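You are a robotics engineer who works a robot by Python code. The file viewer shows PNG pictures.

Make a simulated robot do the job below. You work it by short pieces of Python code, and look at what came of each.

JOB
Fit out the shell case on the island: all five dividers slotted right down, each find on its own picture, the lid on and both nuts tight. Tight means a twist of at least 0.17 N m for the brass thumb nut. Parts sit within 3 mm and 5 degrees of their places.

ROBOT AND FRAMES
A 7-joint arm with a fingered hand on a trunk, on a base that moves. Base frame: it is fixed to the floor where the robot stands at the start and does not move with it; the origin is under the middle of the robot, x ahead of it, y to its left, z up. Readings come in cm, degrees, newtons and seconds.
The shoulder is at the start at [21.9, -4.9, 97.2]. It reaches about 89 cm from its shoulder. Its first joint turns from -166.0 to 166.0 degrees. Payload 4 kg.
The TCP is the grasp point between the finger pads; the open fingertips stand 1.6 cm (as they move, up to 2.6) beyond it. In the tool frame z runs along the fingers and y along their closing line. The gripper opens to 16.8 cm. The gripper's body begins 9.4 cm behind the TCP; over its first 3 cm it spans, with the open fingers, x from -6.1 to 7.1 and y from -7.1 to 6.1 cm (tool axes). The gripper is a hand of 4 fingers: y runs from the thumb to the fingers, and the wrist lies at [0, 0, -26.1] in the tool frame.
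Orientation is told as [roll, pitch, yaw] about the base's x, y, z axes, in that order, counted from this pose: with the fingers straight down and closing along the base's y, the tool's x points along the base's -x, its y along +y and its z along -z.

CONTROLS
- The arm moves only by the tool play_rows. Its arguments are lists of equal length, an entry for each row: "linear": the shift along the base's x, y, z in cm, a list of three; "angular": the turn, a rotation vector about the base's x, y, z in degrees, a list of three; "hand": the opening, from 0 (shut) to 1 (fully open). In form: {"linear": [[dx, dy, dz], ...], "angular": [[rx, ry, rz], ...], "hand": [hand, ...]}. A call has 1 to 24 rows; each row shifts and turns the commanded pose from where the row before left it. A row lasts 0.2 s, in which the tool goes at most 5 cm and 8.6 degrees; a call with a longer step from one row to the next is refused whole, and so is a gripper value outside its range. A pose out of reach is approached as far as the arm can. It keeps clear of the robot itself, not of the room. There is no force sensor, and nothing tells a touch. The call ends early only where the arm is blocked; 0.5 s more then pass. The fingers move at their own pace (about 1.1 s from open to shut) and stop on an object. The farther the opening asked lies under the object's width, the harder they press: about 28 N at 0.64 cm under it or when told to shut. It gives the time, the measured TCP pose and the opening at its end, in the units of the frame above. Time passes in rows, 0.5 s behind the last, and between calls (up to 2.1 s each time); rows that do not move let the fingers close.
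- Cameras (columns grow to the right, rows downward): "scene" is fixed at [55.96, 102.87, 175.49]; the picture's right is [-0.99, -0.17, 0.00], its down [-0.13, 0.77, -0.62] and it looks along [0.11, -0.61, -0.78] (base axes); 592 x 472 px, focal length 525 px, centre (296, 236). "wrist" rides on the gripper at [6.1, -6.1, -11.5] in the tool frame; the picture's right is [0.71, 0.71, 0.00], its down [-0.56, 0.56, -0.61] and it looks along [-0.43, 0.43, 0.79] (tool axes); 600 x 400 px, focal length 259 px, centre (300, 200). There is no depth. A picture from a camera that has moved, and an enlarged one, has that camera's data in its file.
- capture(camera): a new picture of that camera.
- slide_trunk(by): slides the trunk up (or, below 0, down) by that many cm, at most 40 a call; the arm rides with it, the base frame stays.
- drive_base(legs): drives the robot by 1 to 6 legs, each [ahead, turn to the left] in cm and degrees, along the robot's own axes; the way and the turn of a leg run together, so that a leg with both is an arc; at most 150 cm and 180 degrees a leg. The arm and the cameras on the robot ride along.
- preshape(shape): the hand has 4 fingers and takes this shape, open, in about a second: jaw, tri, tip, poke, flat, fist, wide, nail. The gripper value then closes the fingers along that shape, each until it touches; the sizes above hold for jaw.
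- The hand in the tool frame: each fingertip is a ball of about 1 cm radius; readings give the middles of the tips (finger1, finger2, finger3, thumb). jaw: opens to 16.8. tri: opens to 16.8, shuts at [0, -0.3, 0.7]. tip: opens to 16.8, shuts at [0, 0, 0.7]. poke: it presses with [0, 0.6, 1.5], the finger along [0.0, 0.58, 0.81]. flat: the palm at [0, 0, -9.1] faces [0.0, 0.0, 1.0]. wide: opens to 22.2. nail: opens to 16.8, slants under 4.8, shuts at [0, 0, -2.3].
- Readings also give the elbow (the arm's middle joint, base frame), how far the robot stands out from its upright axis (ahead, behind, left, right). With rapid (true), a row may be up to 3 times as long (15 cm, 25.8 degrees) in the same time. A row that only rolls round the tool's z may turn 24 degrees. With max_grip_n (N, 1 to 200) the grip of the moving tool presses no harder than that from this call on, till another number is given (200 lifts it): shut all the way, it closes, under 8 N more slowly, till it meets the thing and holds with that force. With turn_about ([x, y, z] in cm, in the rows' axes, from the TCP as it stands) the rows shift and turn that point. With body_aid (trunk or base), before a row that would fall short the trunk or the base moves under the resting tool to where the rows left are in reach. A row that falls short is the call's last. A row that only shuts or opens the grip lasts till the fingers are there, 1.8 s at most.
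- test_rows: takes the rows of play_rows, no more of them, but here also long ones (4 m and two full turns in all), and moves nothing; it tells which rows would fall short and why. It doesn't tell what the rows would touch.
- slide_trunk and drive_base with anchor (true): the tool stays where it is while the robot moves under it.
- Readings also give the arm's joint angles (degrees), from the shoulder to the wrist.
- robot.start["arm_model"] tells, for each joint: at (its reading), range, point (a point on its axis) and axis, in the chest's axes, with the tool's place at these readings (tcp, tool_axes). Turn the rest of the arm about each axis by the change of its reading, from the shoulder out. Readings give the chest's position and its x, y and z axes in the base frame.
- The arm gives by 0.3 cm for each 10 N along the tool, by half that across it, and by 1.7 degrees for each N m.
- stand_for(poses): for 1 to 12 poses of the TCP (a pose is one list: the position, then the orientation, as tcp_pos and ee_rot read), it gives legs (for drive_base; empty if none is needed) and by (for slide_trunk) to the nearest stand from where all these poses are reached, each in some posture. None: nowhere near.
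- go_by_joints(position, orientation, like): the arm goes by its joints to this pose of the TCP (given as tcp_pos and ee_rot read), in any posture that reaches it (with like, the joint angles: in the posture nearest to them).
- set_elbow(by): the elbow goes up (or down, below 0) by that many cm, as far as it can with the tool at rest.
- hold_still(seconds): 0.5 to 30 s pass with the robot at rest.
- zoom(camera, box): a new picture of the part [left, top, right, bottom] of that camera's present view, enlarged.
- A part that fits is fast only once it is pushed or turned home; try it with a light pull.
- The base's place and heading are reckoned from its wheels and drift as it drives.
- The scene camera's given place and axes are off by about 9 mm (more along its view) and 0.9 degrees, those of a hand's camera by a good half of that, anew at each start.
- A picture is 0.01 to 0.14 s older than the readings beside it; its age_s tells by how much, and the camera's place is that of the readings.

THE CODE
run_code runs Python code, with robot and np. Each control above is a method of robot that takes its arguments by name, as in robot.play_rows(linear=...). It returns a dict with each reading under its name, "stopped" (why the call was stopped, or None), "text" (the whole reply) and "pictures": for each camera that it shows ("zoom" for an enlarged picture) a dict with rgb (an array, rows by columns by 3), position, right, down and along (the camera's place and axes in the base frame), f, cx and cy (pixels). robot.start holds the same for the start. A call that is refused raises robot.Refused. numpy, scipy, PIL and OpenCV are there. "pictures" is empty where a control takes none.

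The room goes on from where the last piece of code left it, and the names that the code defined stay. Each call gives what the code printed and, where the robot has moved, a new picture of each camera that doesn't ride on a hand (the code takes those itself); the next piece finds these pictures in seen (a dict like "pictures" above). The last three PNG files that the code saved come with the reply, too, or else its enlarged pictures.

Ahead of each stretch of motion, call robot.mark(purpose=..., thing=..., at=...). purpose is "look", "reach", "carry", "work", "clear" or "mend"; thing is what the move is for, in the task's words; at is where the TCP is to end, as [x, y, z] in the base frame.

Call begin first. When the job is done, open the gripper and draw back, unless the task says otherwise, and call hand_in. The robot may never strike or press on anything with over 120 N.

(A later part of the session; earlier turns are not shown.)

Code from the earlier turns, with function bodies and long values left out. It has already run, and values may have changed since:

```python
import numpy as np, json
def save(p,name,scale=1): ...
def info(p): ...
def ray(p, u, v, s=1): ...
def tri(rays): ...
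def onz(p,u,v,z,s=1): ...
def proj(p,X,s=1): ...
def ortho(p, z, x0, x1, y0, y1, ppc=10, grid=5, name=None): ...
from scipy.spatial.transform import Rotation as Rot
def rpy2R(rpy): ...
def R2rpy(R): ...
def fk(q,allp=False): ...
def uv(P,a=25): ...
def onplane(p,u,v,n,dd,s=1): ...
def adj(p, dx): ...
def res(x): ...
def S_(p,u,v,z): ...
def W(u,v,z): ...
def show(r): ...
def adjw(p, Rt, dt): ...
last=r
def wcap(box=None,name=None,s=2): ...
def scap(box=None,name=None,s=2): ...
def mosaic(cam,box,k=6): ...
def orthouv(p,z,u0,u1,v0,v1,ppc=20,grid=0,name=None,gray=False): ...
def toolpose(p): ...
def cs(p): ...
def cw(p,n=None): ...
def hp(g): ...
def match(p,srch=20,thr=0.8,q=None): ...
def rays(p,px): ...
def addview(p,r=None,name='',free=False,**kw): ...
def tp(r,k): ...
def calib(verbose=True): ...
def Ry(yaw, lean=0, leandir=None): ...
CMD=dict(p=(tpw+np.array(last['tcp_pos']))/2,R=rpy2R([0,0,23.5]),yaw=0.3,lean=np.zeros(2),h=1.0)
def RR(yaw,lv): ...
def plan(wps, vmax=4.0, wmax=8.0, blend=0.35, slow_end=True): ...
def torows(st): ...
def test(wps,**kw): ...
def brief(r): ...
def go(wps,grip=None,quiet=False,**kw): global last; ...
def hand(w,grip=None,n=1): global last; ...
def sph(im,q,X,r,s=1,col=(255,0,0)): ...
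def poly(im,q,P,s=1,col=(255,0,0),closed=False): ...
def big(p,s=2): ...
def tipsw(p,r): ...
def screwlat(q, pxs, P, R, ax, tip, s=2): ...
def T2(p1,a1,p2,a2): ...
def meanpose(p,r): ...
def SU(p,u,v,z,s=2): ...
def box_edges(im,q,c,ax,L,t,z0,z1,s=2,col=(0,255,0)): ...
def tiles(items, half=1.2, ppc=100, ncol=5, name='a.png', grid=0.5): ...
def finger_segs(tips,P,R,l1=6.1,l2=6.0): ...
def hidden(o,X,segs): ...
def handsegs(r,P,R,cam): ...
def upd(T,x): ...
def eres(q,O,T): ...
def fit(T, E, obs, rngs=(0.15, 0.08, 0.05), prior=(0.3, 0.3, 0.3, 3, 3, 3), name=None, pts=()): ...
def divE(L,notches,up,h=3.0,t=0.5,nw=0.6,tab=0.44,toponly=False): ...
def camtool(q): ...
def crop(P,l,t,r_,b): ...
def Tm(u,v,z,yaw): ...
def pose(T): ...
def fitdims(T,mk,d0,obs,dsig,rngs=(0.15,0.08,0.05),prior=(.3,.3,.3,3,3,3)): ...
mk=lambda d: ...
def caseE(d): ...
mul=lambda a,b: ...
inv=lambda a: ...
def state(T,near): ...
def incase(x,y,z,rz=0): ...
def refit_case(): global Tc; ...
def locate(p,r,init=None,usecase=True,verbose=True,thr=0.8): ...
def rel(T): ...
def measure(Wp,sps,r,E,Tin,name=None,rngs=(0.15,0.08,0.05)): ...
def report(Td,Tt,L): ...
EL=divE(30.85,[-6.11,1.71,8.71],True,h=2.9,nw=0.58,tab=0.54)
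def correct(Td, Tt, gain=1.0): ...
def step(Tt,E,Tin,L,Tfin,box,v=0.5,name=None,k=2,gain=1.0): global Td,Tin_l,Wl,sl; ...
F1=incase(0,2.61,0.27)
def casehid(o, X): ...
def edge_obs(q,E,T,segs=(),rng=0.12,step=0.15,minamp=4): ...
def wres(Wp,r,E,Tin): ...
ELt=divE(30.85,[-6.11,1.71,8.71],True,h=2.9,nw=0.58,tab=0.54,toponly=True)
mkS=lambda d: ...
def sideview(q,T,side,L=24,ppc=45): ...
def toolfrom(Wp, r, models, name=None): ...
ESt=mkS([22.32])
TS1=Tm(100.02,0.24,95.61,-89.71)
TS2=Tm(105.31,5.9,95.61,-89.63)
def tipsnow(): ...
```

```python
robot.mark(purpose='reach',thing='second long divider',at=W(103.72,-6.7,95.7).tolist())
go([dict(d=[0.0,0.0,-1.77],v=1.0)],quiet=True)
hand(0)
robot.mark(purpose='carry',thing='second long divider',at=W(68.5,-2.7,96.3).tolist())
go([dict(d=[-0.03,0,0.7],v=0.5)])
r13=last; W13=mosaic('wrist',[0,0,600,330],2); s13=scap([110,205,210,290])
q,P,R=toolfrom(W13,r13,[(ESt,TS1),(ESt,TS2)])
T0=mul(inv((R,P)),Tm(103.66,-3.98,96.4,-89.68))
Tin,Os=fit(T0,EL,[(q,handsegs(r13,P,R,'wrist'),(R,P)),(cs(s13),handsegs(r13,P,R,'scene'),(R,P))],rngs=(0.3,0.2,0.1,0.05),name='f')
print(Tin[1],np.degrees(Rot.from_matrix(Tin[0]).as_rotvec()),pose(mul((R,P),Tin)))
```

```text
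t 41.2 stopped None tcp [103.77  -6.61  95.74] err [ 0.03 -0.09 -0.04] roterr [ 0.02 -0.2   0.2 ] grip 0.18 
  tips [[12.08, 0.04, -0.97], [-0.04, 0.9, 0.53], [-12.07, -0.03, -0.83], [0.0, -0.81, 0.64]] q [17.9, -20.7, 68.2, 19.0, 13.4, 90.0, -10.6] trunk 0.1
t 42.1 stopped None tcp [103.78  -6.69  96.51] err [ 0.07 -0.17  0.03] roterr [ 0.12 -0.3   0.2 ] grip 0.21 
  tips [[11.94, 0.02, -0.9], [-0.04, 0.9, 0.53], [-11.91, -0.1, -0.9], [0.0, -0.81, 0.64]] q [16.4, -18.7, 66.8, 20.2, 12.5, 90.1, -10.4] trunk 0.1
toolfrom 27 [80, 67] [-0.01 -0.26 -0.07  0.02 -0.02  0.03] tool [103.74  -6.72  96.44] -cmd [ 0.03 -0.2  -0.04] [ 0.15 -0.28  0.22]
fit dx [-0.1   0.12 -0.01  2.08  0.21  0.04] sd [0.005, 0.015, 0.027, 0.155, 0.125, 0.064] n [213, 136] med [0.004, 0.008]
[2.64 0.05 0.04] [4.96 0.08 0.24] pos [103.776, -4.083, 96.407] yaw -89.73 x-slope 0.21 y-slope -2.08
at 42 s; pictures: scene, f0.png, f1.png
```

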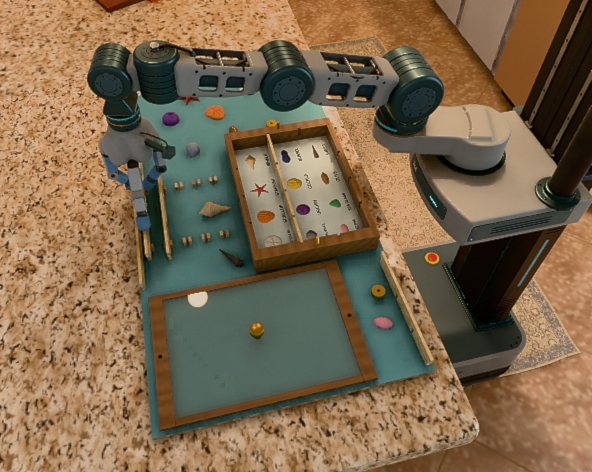

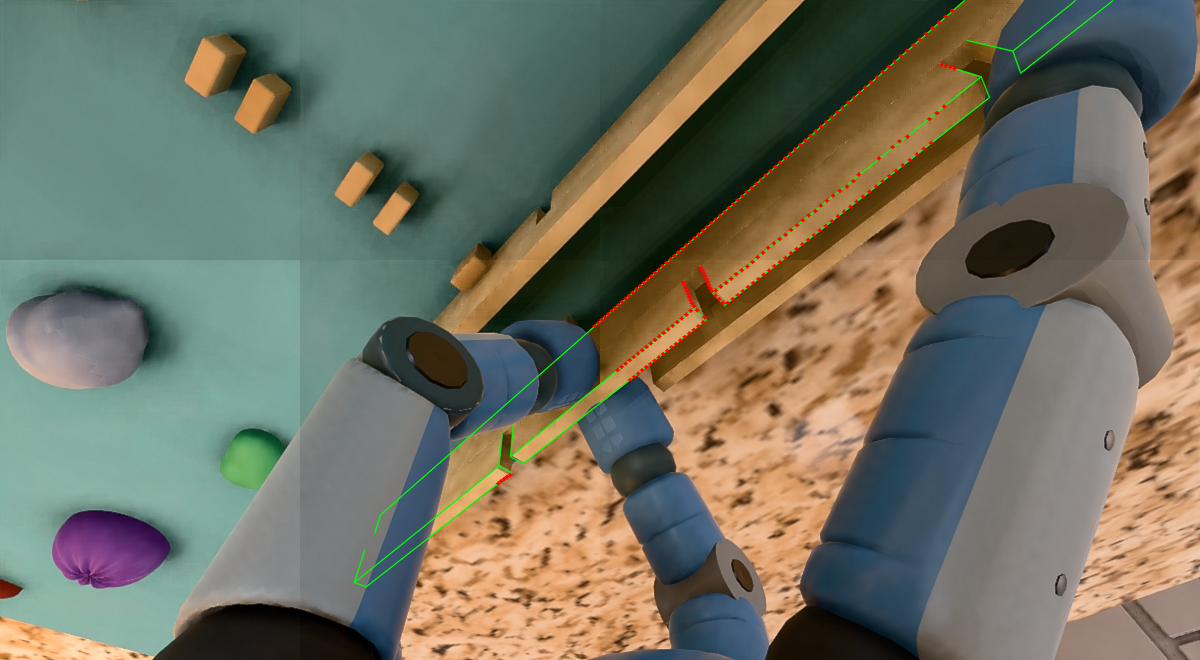

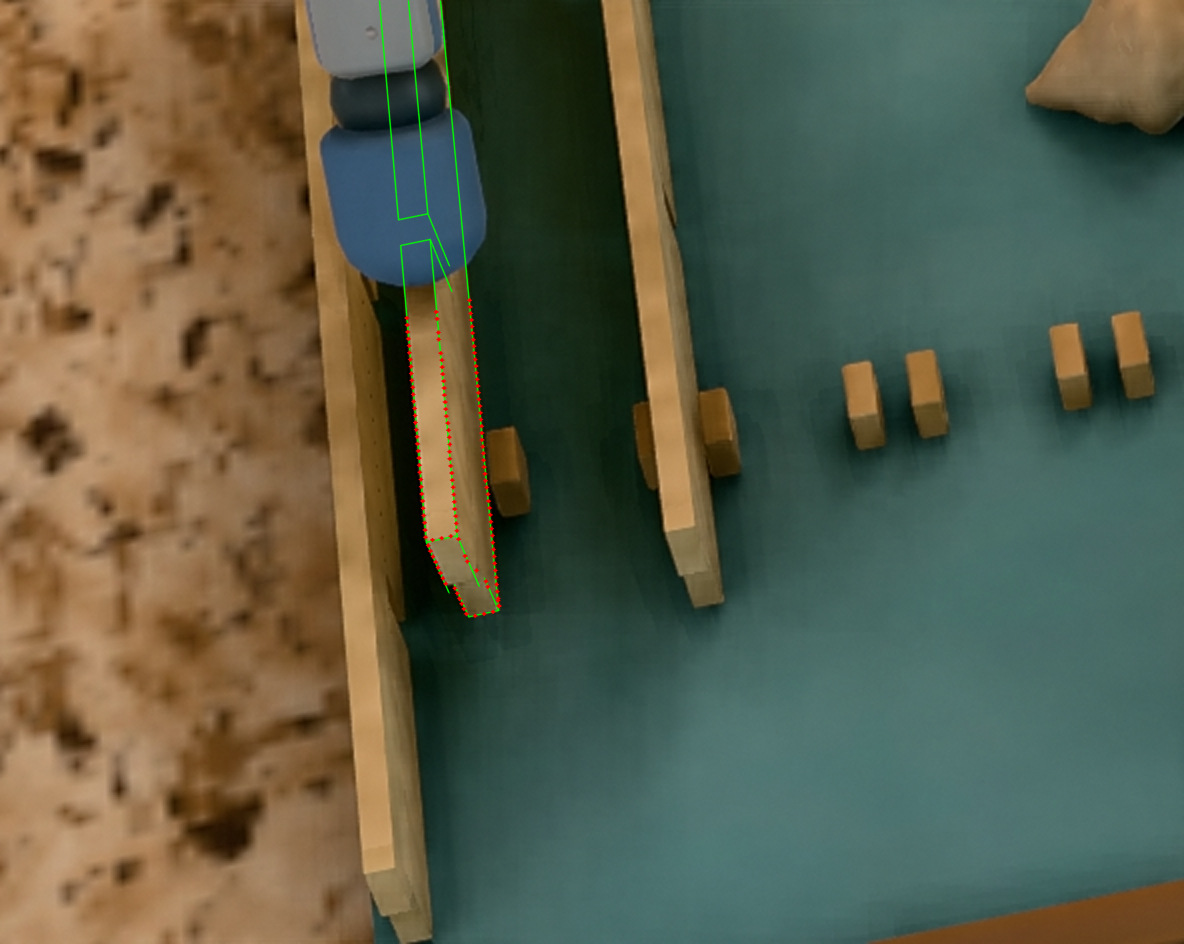

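```python
F2=incase(0,-4.505,0.29); B2=[[290,190,380,262]]
tg=state(mul(incase(0,-4.505,-3.45),inv(Tin)),-90); print(tg)
robot.mark(purpose='carry',thing='second long divider',at=W(*(tg['p']-[0,0,3.7])).tolist())
go([dict(d=[0,0,1.5],lean=[4,0],v=1.5),dict(d=[-0.3,0,2.0],lean=[5,0],v=2),dict(p=[99,-6.2,101.8],v=3),dict(p=[71,tg['p'][1],101.8],yaw=tg['yaw'],lean=tg['lean']),dict(p=tg['p']+[0,0,0.9],v=2),dict(p=tg['p'],v=0.8)])
Wl=mosaic('wrist',[0,0,600,330],3); sl=[scap(B2[0],'s0.png')]
Tin,Td=measure(Wl,sl,last,EL,Tin,'f',rngs=(0.2,0.1,0.05)); report(Td,F2,30.85)
```

```text
{'p': array([ 68.45,  -2.57, 100.19]), 'yaw': np.float64(-89.47232301570301), 'lean': array([ 4.95, -0.01])}
t 45.5 stopped None tcp [ 68.54  -2.77 100.25] err [ 0.09 -0.2   0.06] roterr [ 0.26 -0.15 -0.03] grip 0.22 
  tips [[11.94, 0.02, -0.9], [0.04, 0.79, 0.62], [-11.91, -0.1, -0.9], [0.05, -0.75, 0.45]] q [112.3, -134.2, 25.2, 85.0, 4.2, 65.0, 17.9] trunk 0.1
locate 46 309 [-0.06 -0.   -0.07 -0.09  0.06  0.08] sd [0.007, 0.01, 0.012, 0.027, 0.028, 0.016]
fit dx [-0.03  0.02  0.03 -0.84  0.12  0.04] sd [0.006, 0.014, 0.022, 0.137, 0.111, 0.064] n [219, 159] med [0.007, 0.007]
in hand [2.61 0.07 0.07] [4.13 0.19 0.29] | tool [ 68.41  -2.66 100.15] -cmd [-0.04 -0.09 -0.04] [ 0.19 -0.07 -0.05]
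off target: pos [-0.116, -0.021, -3.683] rot [-0.9   0.3   0.09]
  tab bottom at end +1: [-0.108, 0.026, -3.764]
  tab bottom at end -1: [-0.108, -0.022, -3.601]
at 45 s; pictures: scene, s0.png, f0.png, f1.png
```

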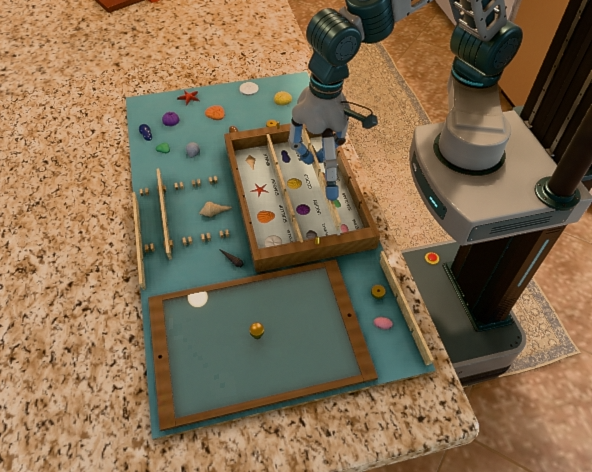

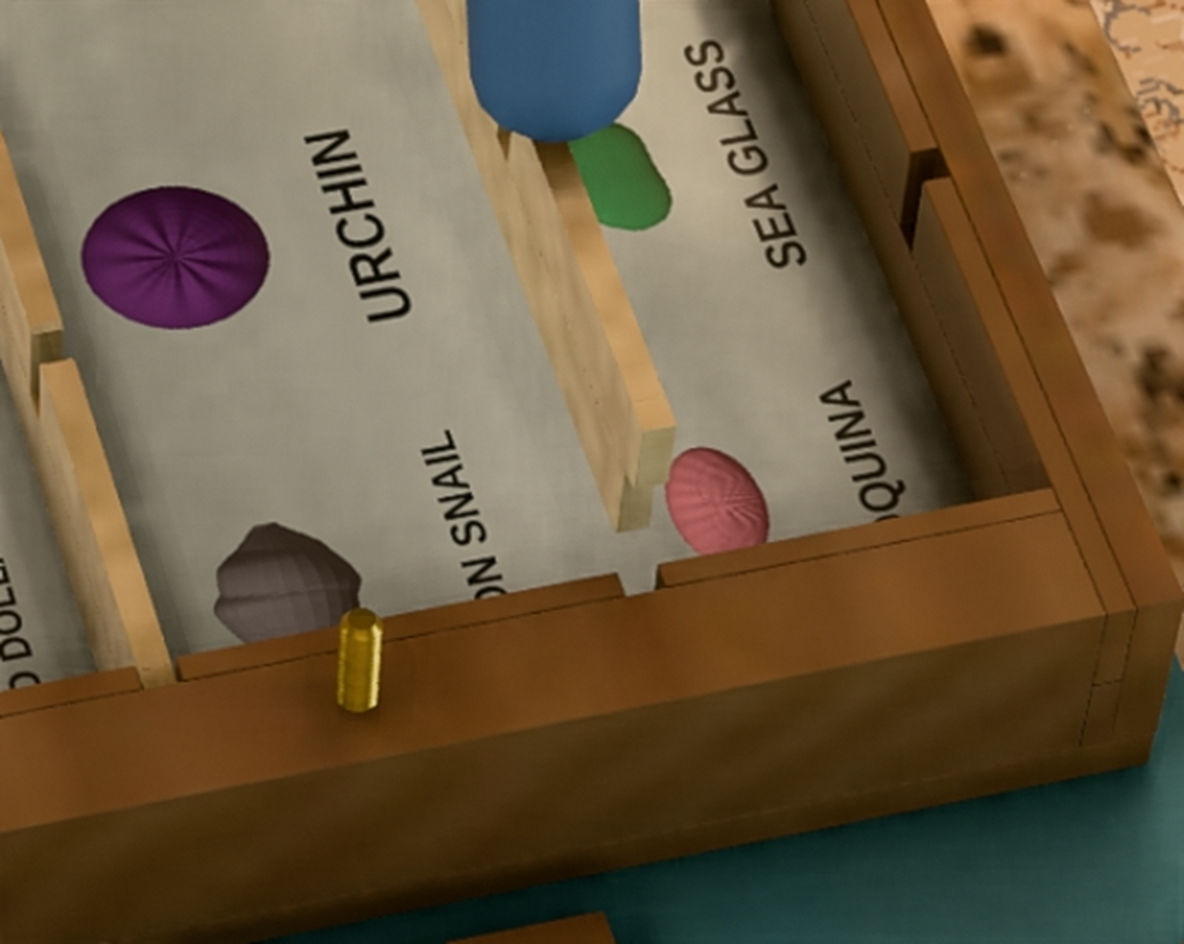

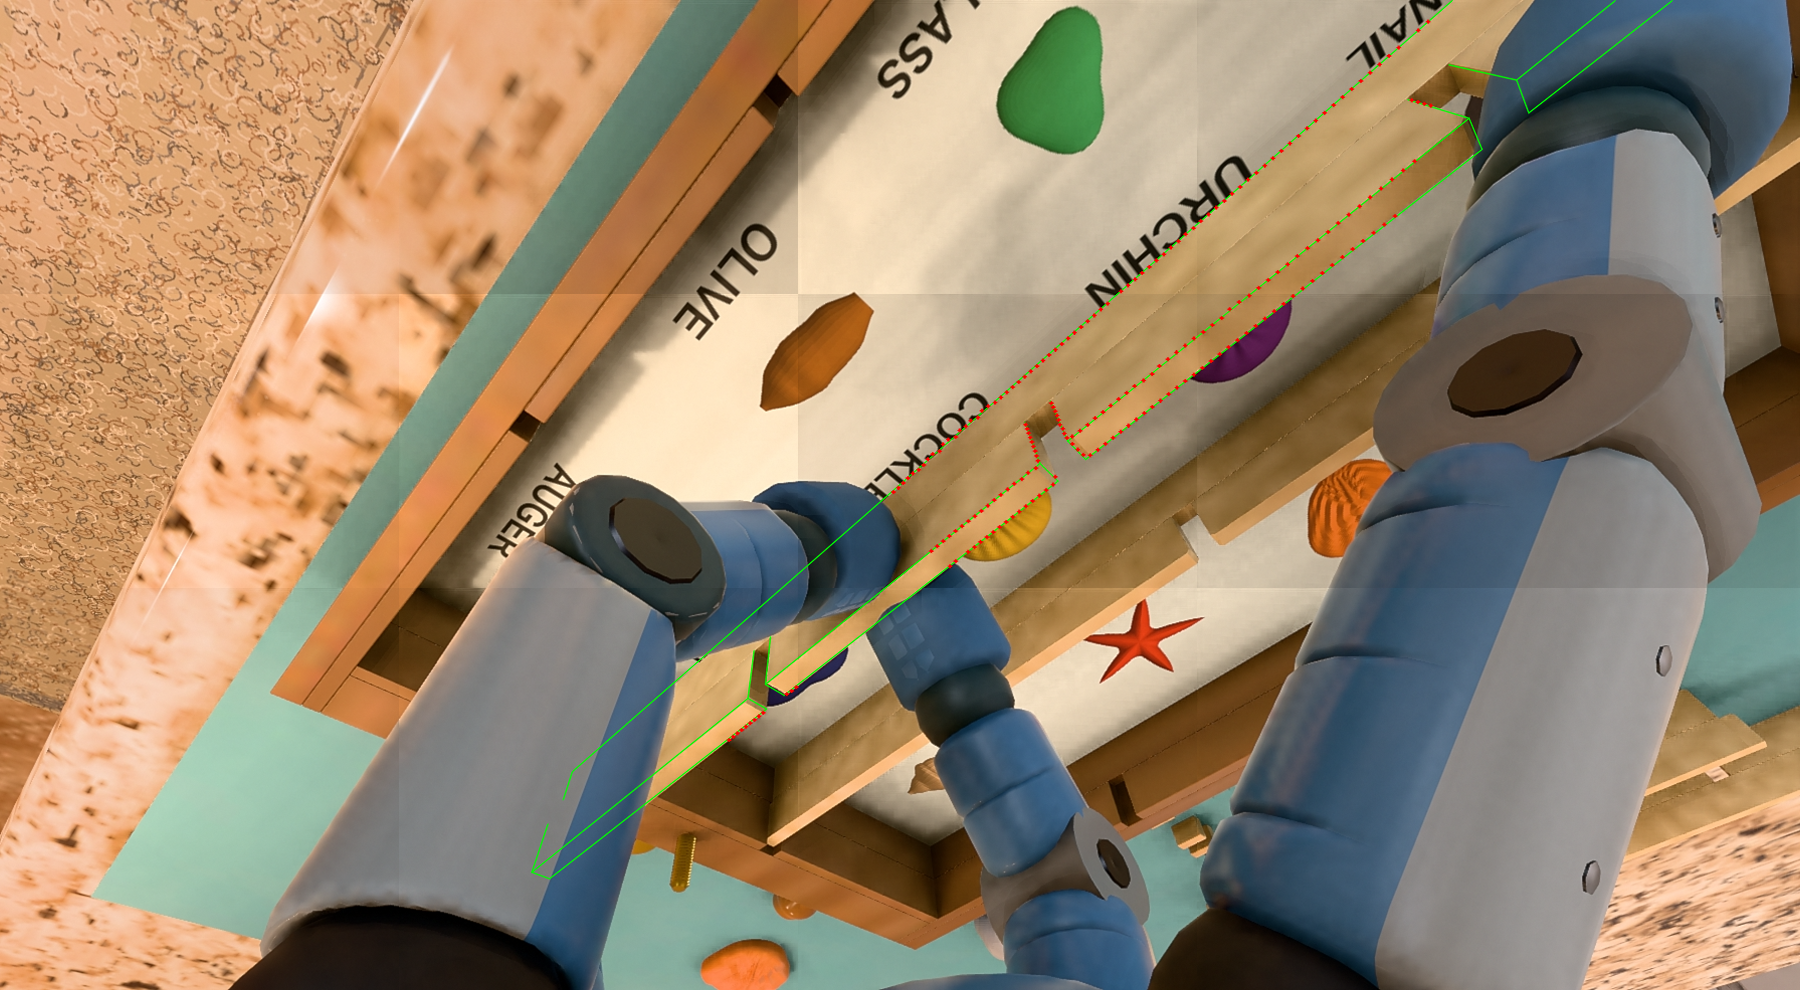

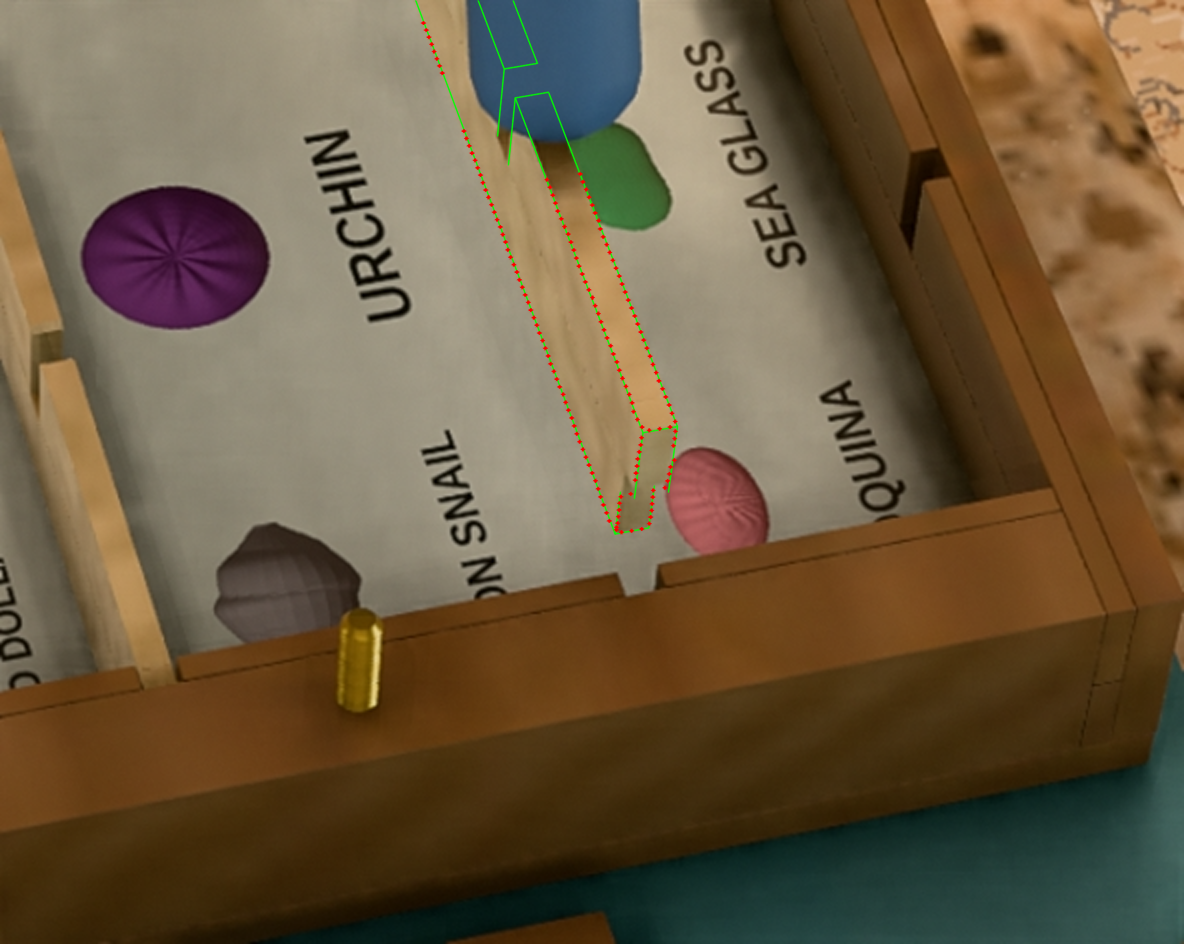

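```python
s1=correct(Td,incase(0.02,-4.505,-3.1)); s2=correct(Td,incase(0.02,-4.505,-1.55))
go([dict(s1,t=1),dict(s2,v=0.6)])
Wl=mosaic('wrist',[0,0,600,330],3); sl=[scap(B2[0],'s0.png')]
Tin_l,Td=measure(Wl,sl,last,EL,Tin); report(Td,F2,30.85)
```

```text
t 47.0 stopped None tcp [68.6  -2.58 98.3 ] err [ 0.13 -0.15 -0.06] roterr [ 0.06  0.04 -0.22] grip 0.18 
  tips [[11.76, -0.01, -0.77], [0.04, 0.79, 0.62], [-11.87, 0.04, -0.79], [0.0, -0.86, 0.62]] q [103.6, -127.5, 23.5, 91.3, 3.7, 61.6, 20.5] trunk 0.1
locate 40 270 [-0.05  0.08  0.01 -0.    0.12  0.03] sd [0.007, 0.01, 0.012, 0.028, 0.03, 0.017]
fit dx [-0.    0.    0.03 -0.37 -0.01  0.  ] sd [0.006, 0.015, 0.022, 0.177, 0.105, 0.067] n [217, 147] med [0.007, 0.006]
in hand [2.6  0.07 0.11] [3.76 0.18 0.29] | tool [68.46 -2.55 98.25] -cmd [-0.01 -0.12 -0.11] [ 0.2   0.11 -0.11]
off target: pos [-0.017, 0.031, -1.732] rot [-0.19  0.    0.07]
  tab bottom at end +1: [-0.017, 0.054, -1.733]
  tab bottom at end -1: [-0.017, 0.018, -1.73]
at 47 s; pictures: scene, s0.png
```

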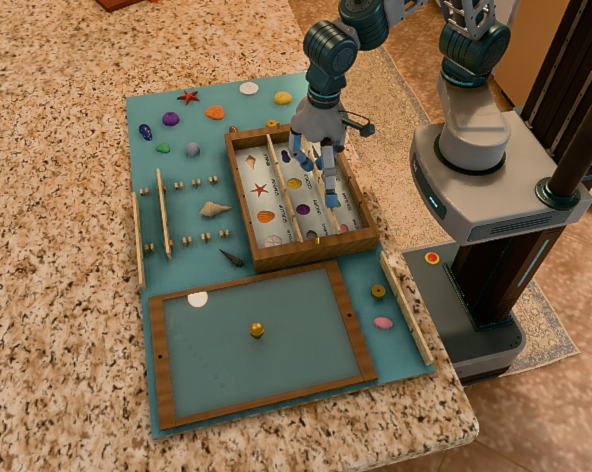

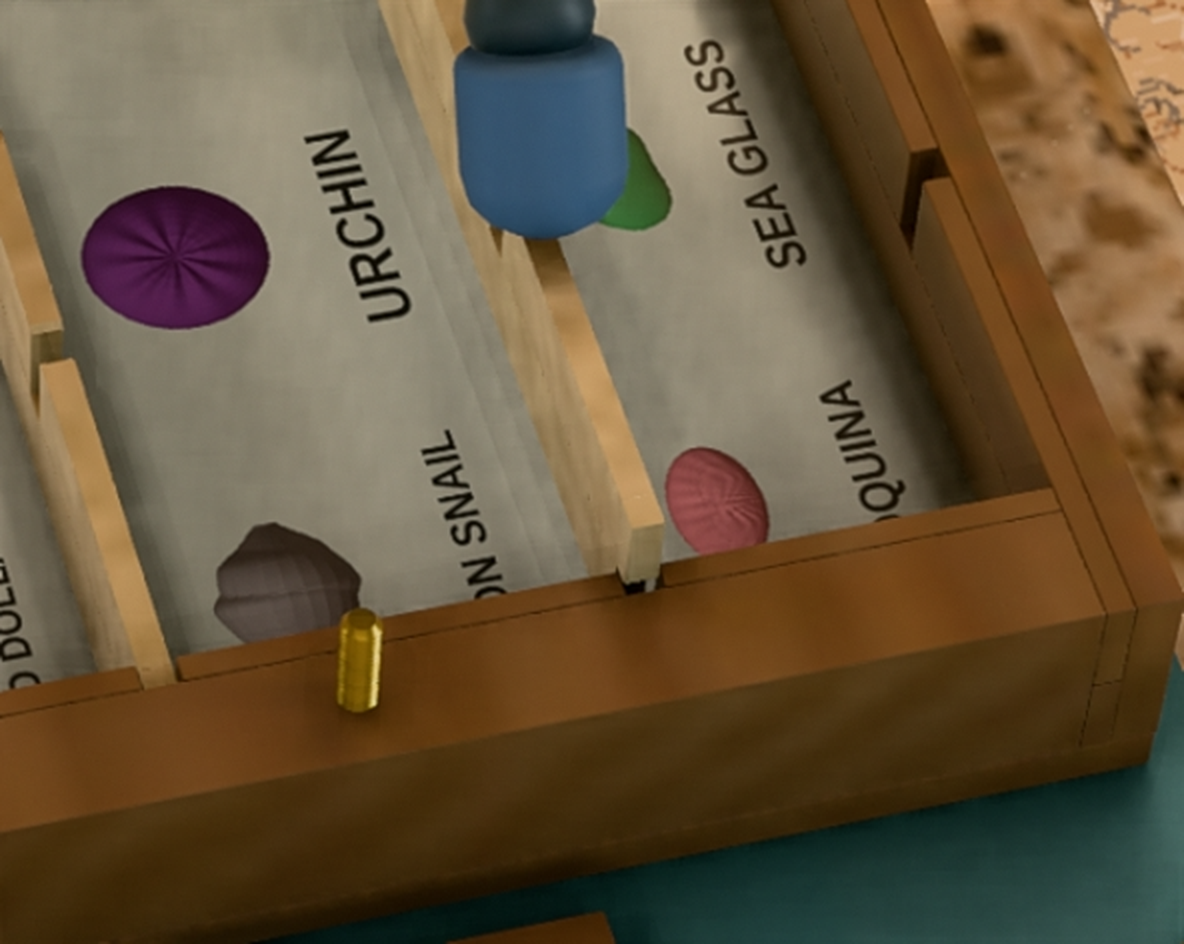

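```python
go([dict(d=[-0.04,0.01,-0.04],t=1),dict(d=[0,0,-0.55],v=0.3)])
Wl=mosaic('wrist',[0,0,600,330],2); sl=[scap(B2[0],'s0.png')]
Tin_l,Td=measure(Wl,sl,last,EL,Tin_l); report(Td,F2,30.85)
```

```text
t 48.2 stopped None tcp [68.42 -2.65 97.69] err [-0.01 -0.22 -0.08] roterr [ 0.16  0.04 -0.22] grip 0.18 
  tips [[11.76, -0.01, -0.77], [0.04, 0.79, 0.62], [-11.87, 0.04, -0.79], [-0.05, -0.73, 0.52]] q [96.2, -122.0, 20.2, 97.7, 3.6, 58.5, 22.6] trunk 0.1
locate 43 240 [-0.04  0.07 -0.06 -0.05  0.06  0.05] sd [0.007, 0.009, 0.011, 0.028, 0.029, 0.016]
fit dx [ 0.   -0.01 -0.01 -0.27 -0.01  0.02] sd [0.006, 0.014, 0.023, 0.185, 0.124, 0.064] n [215, 142] med [0.006, 0.005]
in hand [2.61 0.06 0.1 ] [3.49 0.17 0.31] | tool [68.42 -2.49 97.62] -cmd [-0.01 -0.06 -0.15] [ 0.21  0.11 -0.11]
off target: pos [0.051, -0.019, -1.106] rot [-0.46  0.01  0.07]
  tab bottom at end +1: [0.051, 0.013, -1.108]
  tab bottom at end -1: [0.051, -0.027, -1.104]
at 48 s; pictures: scene, s0.png
```

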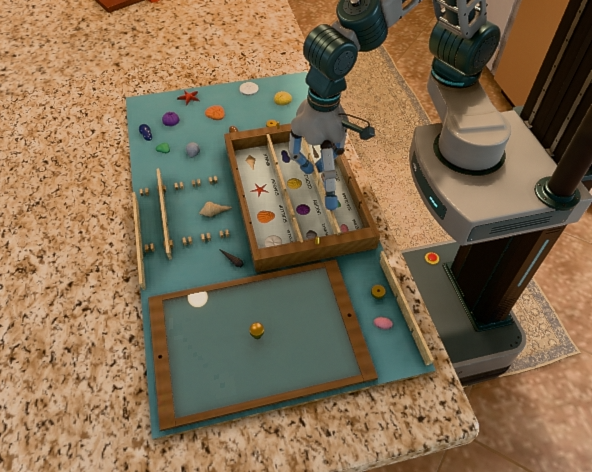

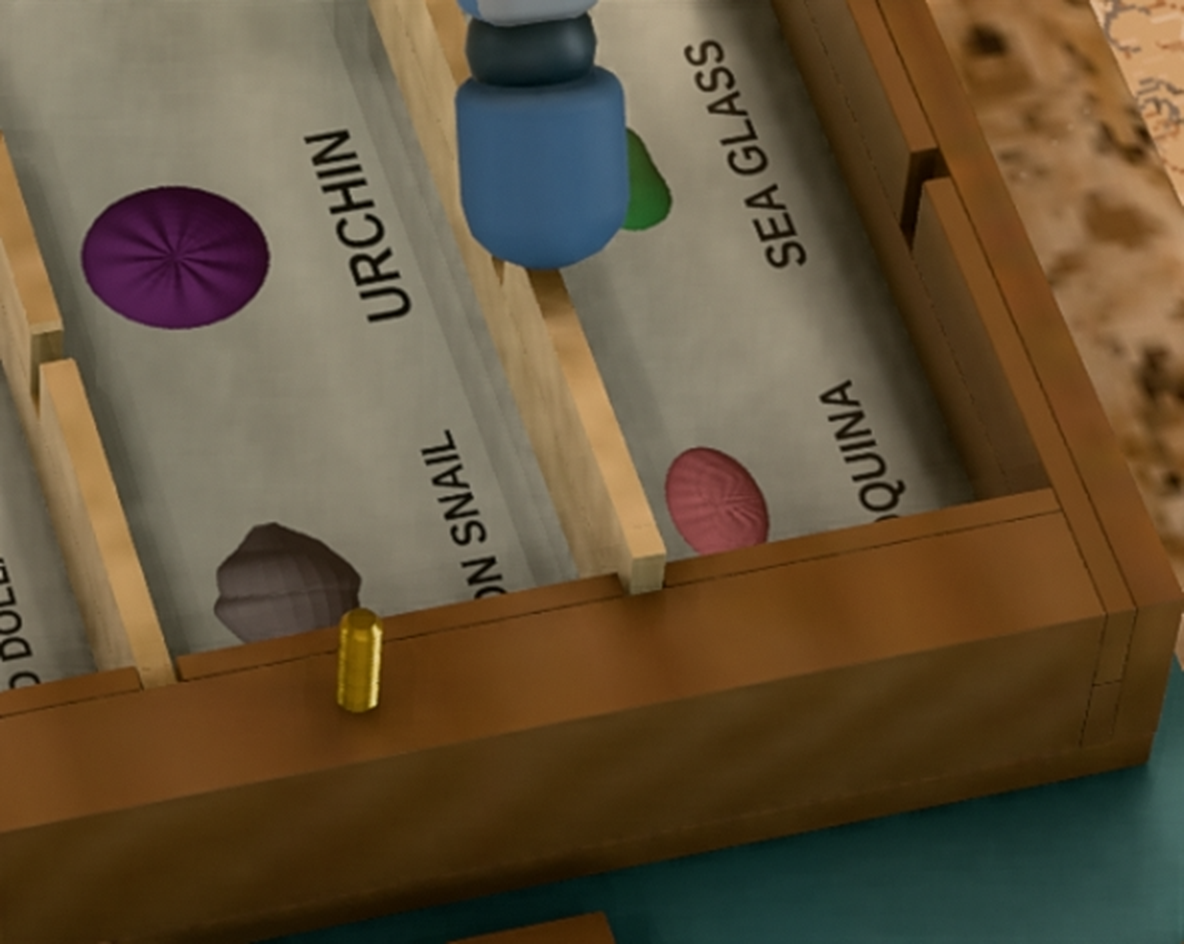

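```python
robot.mark(purpose='work',thing='second long divider',at=(CMD['p']+[0,0,-1.25]).tolist())
go([dict(d=[0.01,-0.05,-1.27],v=0.4)])
Wl=mosaic('wrist',[0,0,600,330],3); sl=[scap(B2[0],'s0.png')]
Tin_l,Td=measure(Wl,sl,last,EL,Tin_l); report(Td,F2,30.85)
q,n=locate(Wl,last); sg=handsegs(last,*camtool(q),'wrist'); sx=scap([255,150,345,250])
TL1,_=fit(F1,ELt,[(q,sg,None),(cs(sx),handsegs(last,*camtool(q),'scene'),None)],rngs=(0.1,0.05),prior=(.1,.1,.1,.5,.1,.2),name='f'); report(TL1,F1,30.85)
```

```text
t 49.6 stopped None tcp [68.57 -2.69 96.56] err [ 0.13 -0.22  0.06] roterr [ 0.06 -0.06 -0.22] grip 0.18 
  tips [[11.76, -0.01, -0.77], [0.04, 0.79, 0.62], [-11.87, 0.04, -0.79], [0.04, -0.88, 0.51]] q [93.8, -119.9, 19.8, 100.6, 3.4, 56.0, 23.1] trunk 0.1
locate 41 208 [-0.07  0.13  0.02 -0.01 -0.    0.03] sd [0.007, 0.009, 0.011, 0.028, 0.032, 0.017]
fit dx [ 0.03 -0.06 -0.11 -0.38 -0.5   0.14] sd [0.006, 0.009, 0.013, 0.17, 0.075, 0.049] n [228, 116] med [0.003, 0.009]
in hand [ 2.63  0.   -0.02] [ 3.11 -0.34  0.44] | tool [68.45 -2.59 96.51] -cmd [ 0.   -0.11  0.01] [ 0.21  0.07 -0.07]
off target: pos [-0.018, -0.057, -0.11] rot [-0.88 -0.49  0.18]
  tab bottom at end +1: [-0.031, 0.016, 0.022]
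  tab bottom at end -1: [-0.03, -0.085, -0.242]
locate 41 208 [-0.07  0.13  0.02 -0.01 -0.    0.03] sd [0.007, 0.009, 0.011, 0.028, 0.032, 0.017]
fit dx [ 0.12 -0.02  0.02 -0.47 -0.01 -0.05] sd [0.007, 0.002, 0.005, 0.793, 0.027, 0.017] n [160, 307] med [0.005, 0.004]
off target: pos [0.118, -0.022, 0.019] rot [-0.47 -0.01 -0.05]
  tab bottom at end +1: [0.118, -0.024, 0.021]
  tab bottom at end -1: [0.118, 0.004, 0.017]
at 50 s; pictures: scene, s0.png, f0.png, f1.png
```

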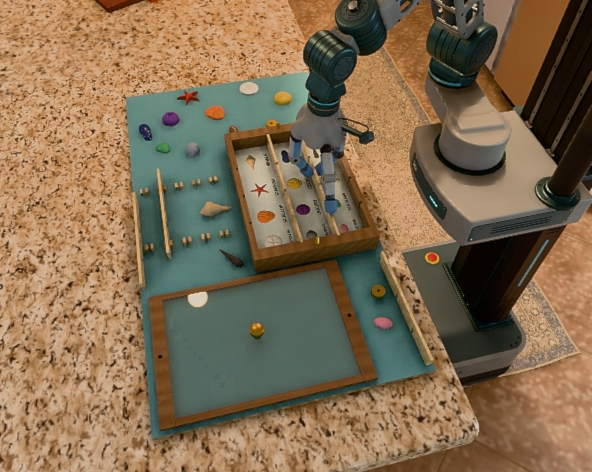

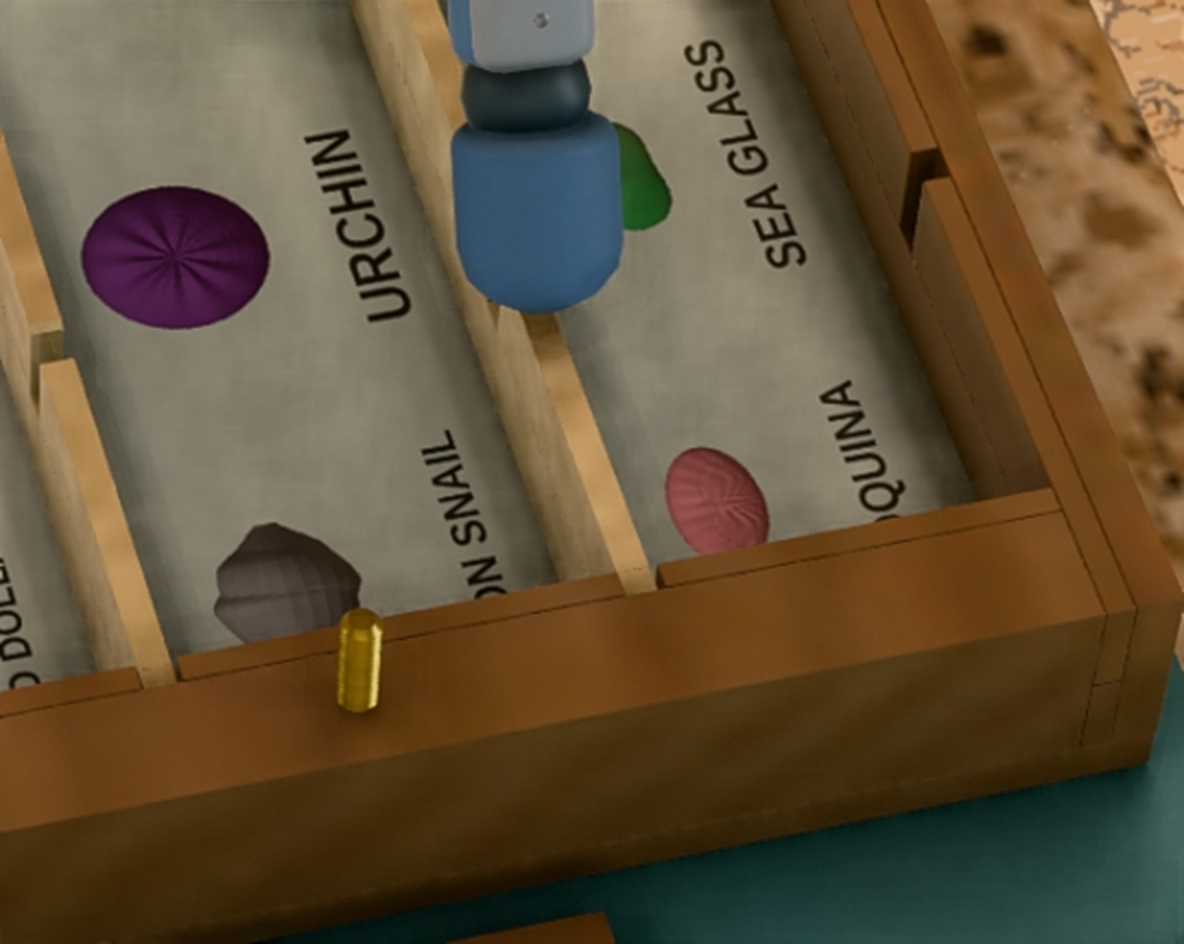

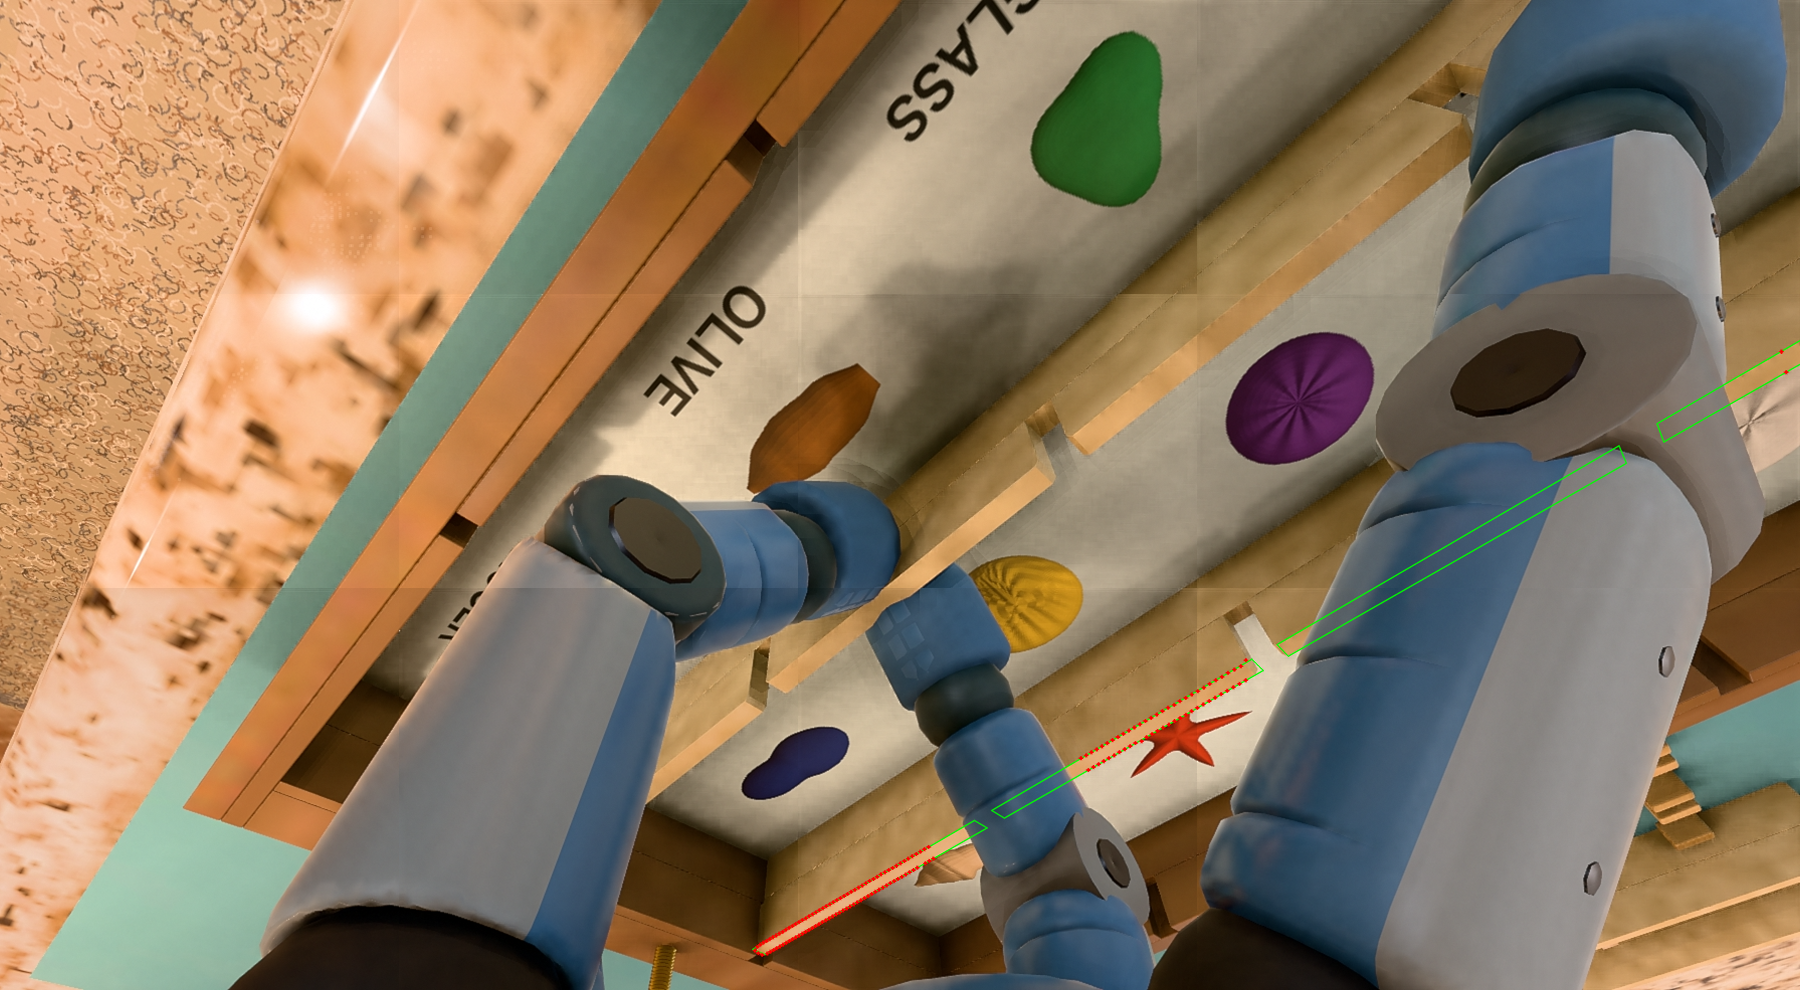

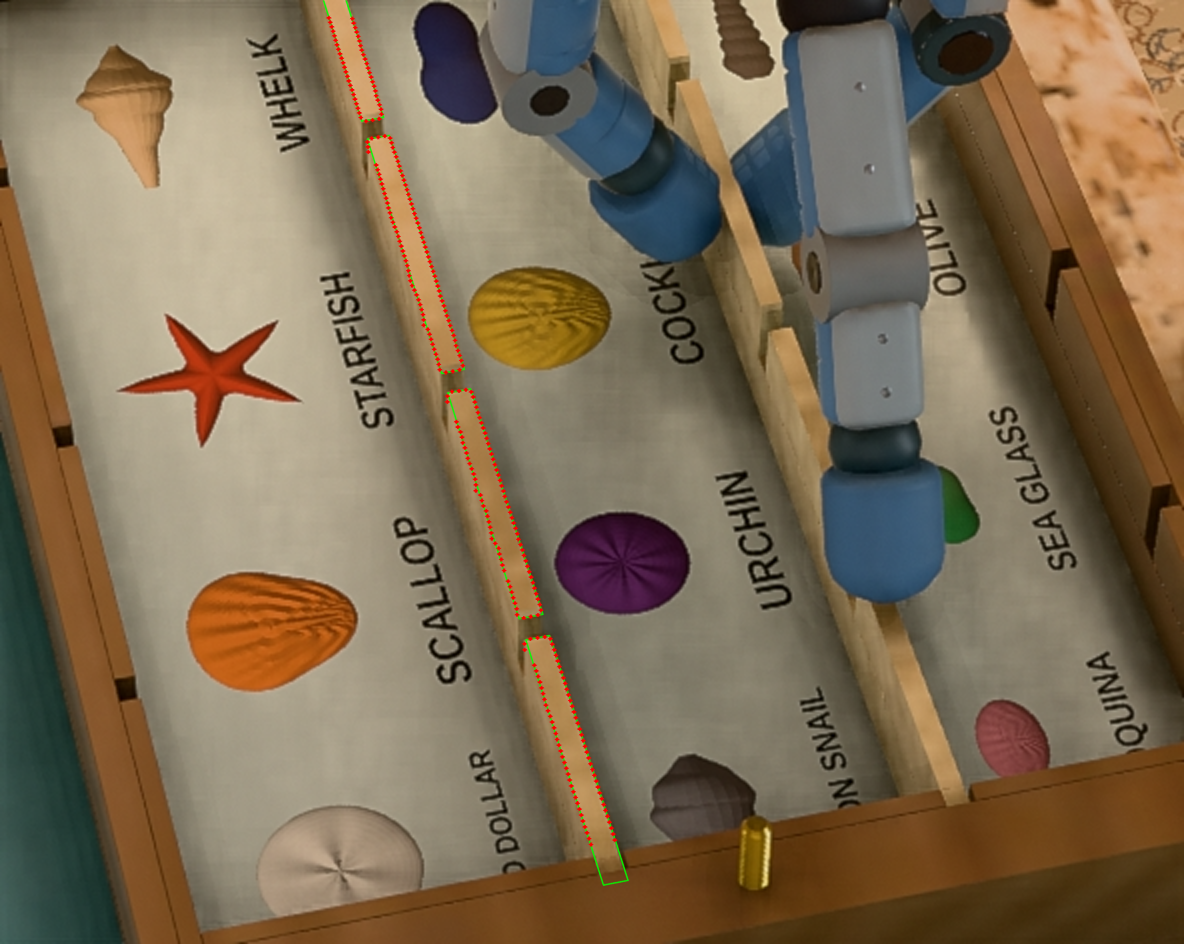

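```python
robot.mark(purpose='clear',thing='second long divider',at=(CMD['p']+[0,0,4]).tolist())
hand(2.3)
for l in (6,6.5,7,7.5): test([dict(d=[0,0,4]),dict(p=[103,5.9,99.5],yaw=-89.6,lean=[l,0.5]),dict(p=[105.3,5.9,97.9],lean=[l+.3,0.]),dict(p=[105.3,5.9,95.7],lean=[l,0.]),dict(p=[105.3,5.9,96.7],lean=[l,0])])
```

```text
t 50.9 stopped None tcp [68.53 -2.67 96.39] err [ 0.09 -0.2  -0.11] roterr [-0.04  0.04 -0.12] grip 2.33 
  tips [[12.36, 0.06, -1.15], [0.08, 2.1, 0.7], [-12.44, 0.0, -1.31], [-0.02, -2.1, 0.7]] q [93.6, -120.0, 19.9, 100.7, 3.8, 56.0, 22.9] trunk 0.1
13 rows: every row is in reach
fingertips at the last pose, as now bent (base frame): [[89.5, 58.1, 97.8], [96.6, 47.6, 96.2], [99.5, 35.3, 97.9], [92.7, 46.0, 95.7]]
13 rows: every row is in reach
fingertips at the last pose, as now bent (base frame): [[89.5, 58.1, 97.8], [96.6, 47.7, 96.2], [99.5, 35.3, 97.9], [92.8, 46.0, 95.7]]
13 rows: every row is in reach
fingertips at the last pose, as now bent (base frame): [[89.5, 58.1, 97.8], [96.6, 47.7, 96.2], [99.5, 35.3, 97.9], [92.8, 46.0, 95.6]]
13 rows: every row is in reach
fingertips at the last pose, as now bent (base frame): [[89.5, 58.1, 97.8], [96.6, 47.7, 96.3], [99.4, 35.3, 97.9], [92.8, 46.0, 95.6]]
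at 51 s; pictures: scene
```

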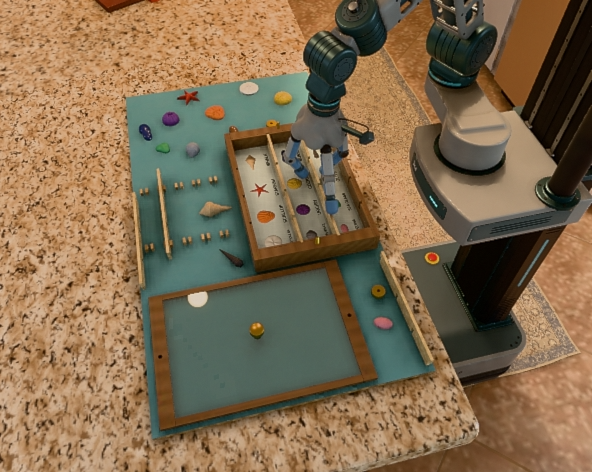

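```python
robot.mark(purpose='reach',thing='far short divider',at=W(105.25,5.9,95.6).tolist())
go([dict(d=[0,0,2.2],v=2),dict(d=[3,0.8,1.8],v=3),dict(p=[103,6.0,99.8],yaw=-89.7,lean=[7.2,0]),dict(p=[105.2,6.05,99],lean=[7.2,0],v=2),dict(p=[105.22,6.05,97.9],lean=[6.9,0],v=1.2)])
r14=last; W14=mosaic('wrist',[0,0,600,330],2); s14=scap([105,215,205,300],'b.png')
q,P,R=toolfrom(W14,r14,[(ESt,TS1),(ESt,TS2)],'a.png')
SC=mosaic('scene',[225,130,385,265]); save(SC,'c.png')
for F in(F1,F2):
    T,_=fit(F,ELt,[(cs(SC),[],None)],rngs=(0.12,0.06),prior=(.1,.1,.001,.01,.001,.2)); report(T,F,30.85)
```

```text
t 54.3 stopped None tcp [105.3    5.88  97.84] err [ 0.08 -0.17 -0.06] roterr [ 0.04  0.1  -0.1 ] grip 2.37 
  tips [[12.4, 0.02, -1.32], [0.09, 2.09, 0.55], [-12.44, 0.0, -1.31], [-0.02, -2.1, 0.7]] q [-3.1, -7.0, 62.9, 25.3, 14.3, 84.9, -4.1] trunk 0.1
toolfrom 30 [60, 125] [-0.01 -0.04 -0.03 -0.04  0.07  0.08] tool [105.14   5.84  97.79] -cmd [-0.08 -0.21 -0.11] [ 0.04  0.11 -0.08]
fit dx [ 0.13 -0.02  0.    0.    0.   -0.04] sd [0.006, 0.002, 0.001, 0.01, 0.001, 0.014] n [388] med [0.004]
off target: pos [0.134, -0.018, 0.0] rot [ 0.    0.   -0.04]
  tab bottom at end +1: [0.134, -0.028, 0.0]
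  tab bottom at end -1: [0.134, -0.008, 0.0]
fit dx [ 0.04  0.    0.   -0.    0.   -0.01] sd [0.006, 0.002, 0.001, 0.01, 0.001, 0.016] n [355] med [0.003]
off target: pos [0.041, 0.004, 0.0] rot [-0.    0.   -0.01]
  tab bottom at end +1: [0.041, 0.0, 0.0]
  tab bottom at end -1: [0.041, 0.008, 0.0]
at 54 s; pictures: scene, b.png, a.png, c.png
```

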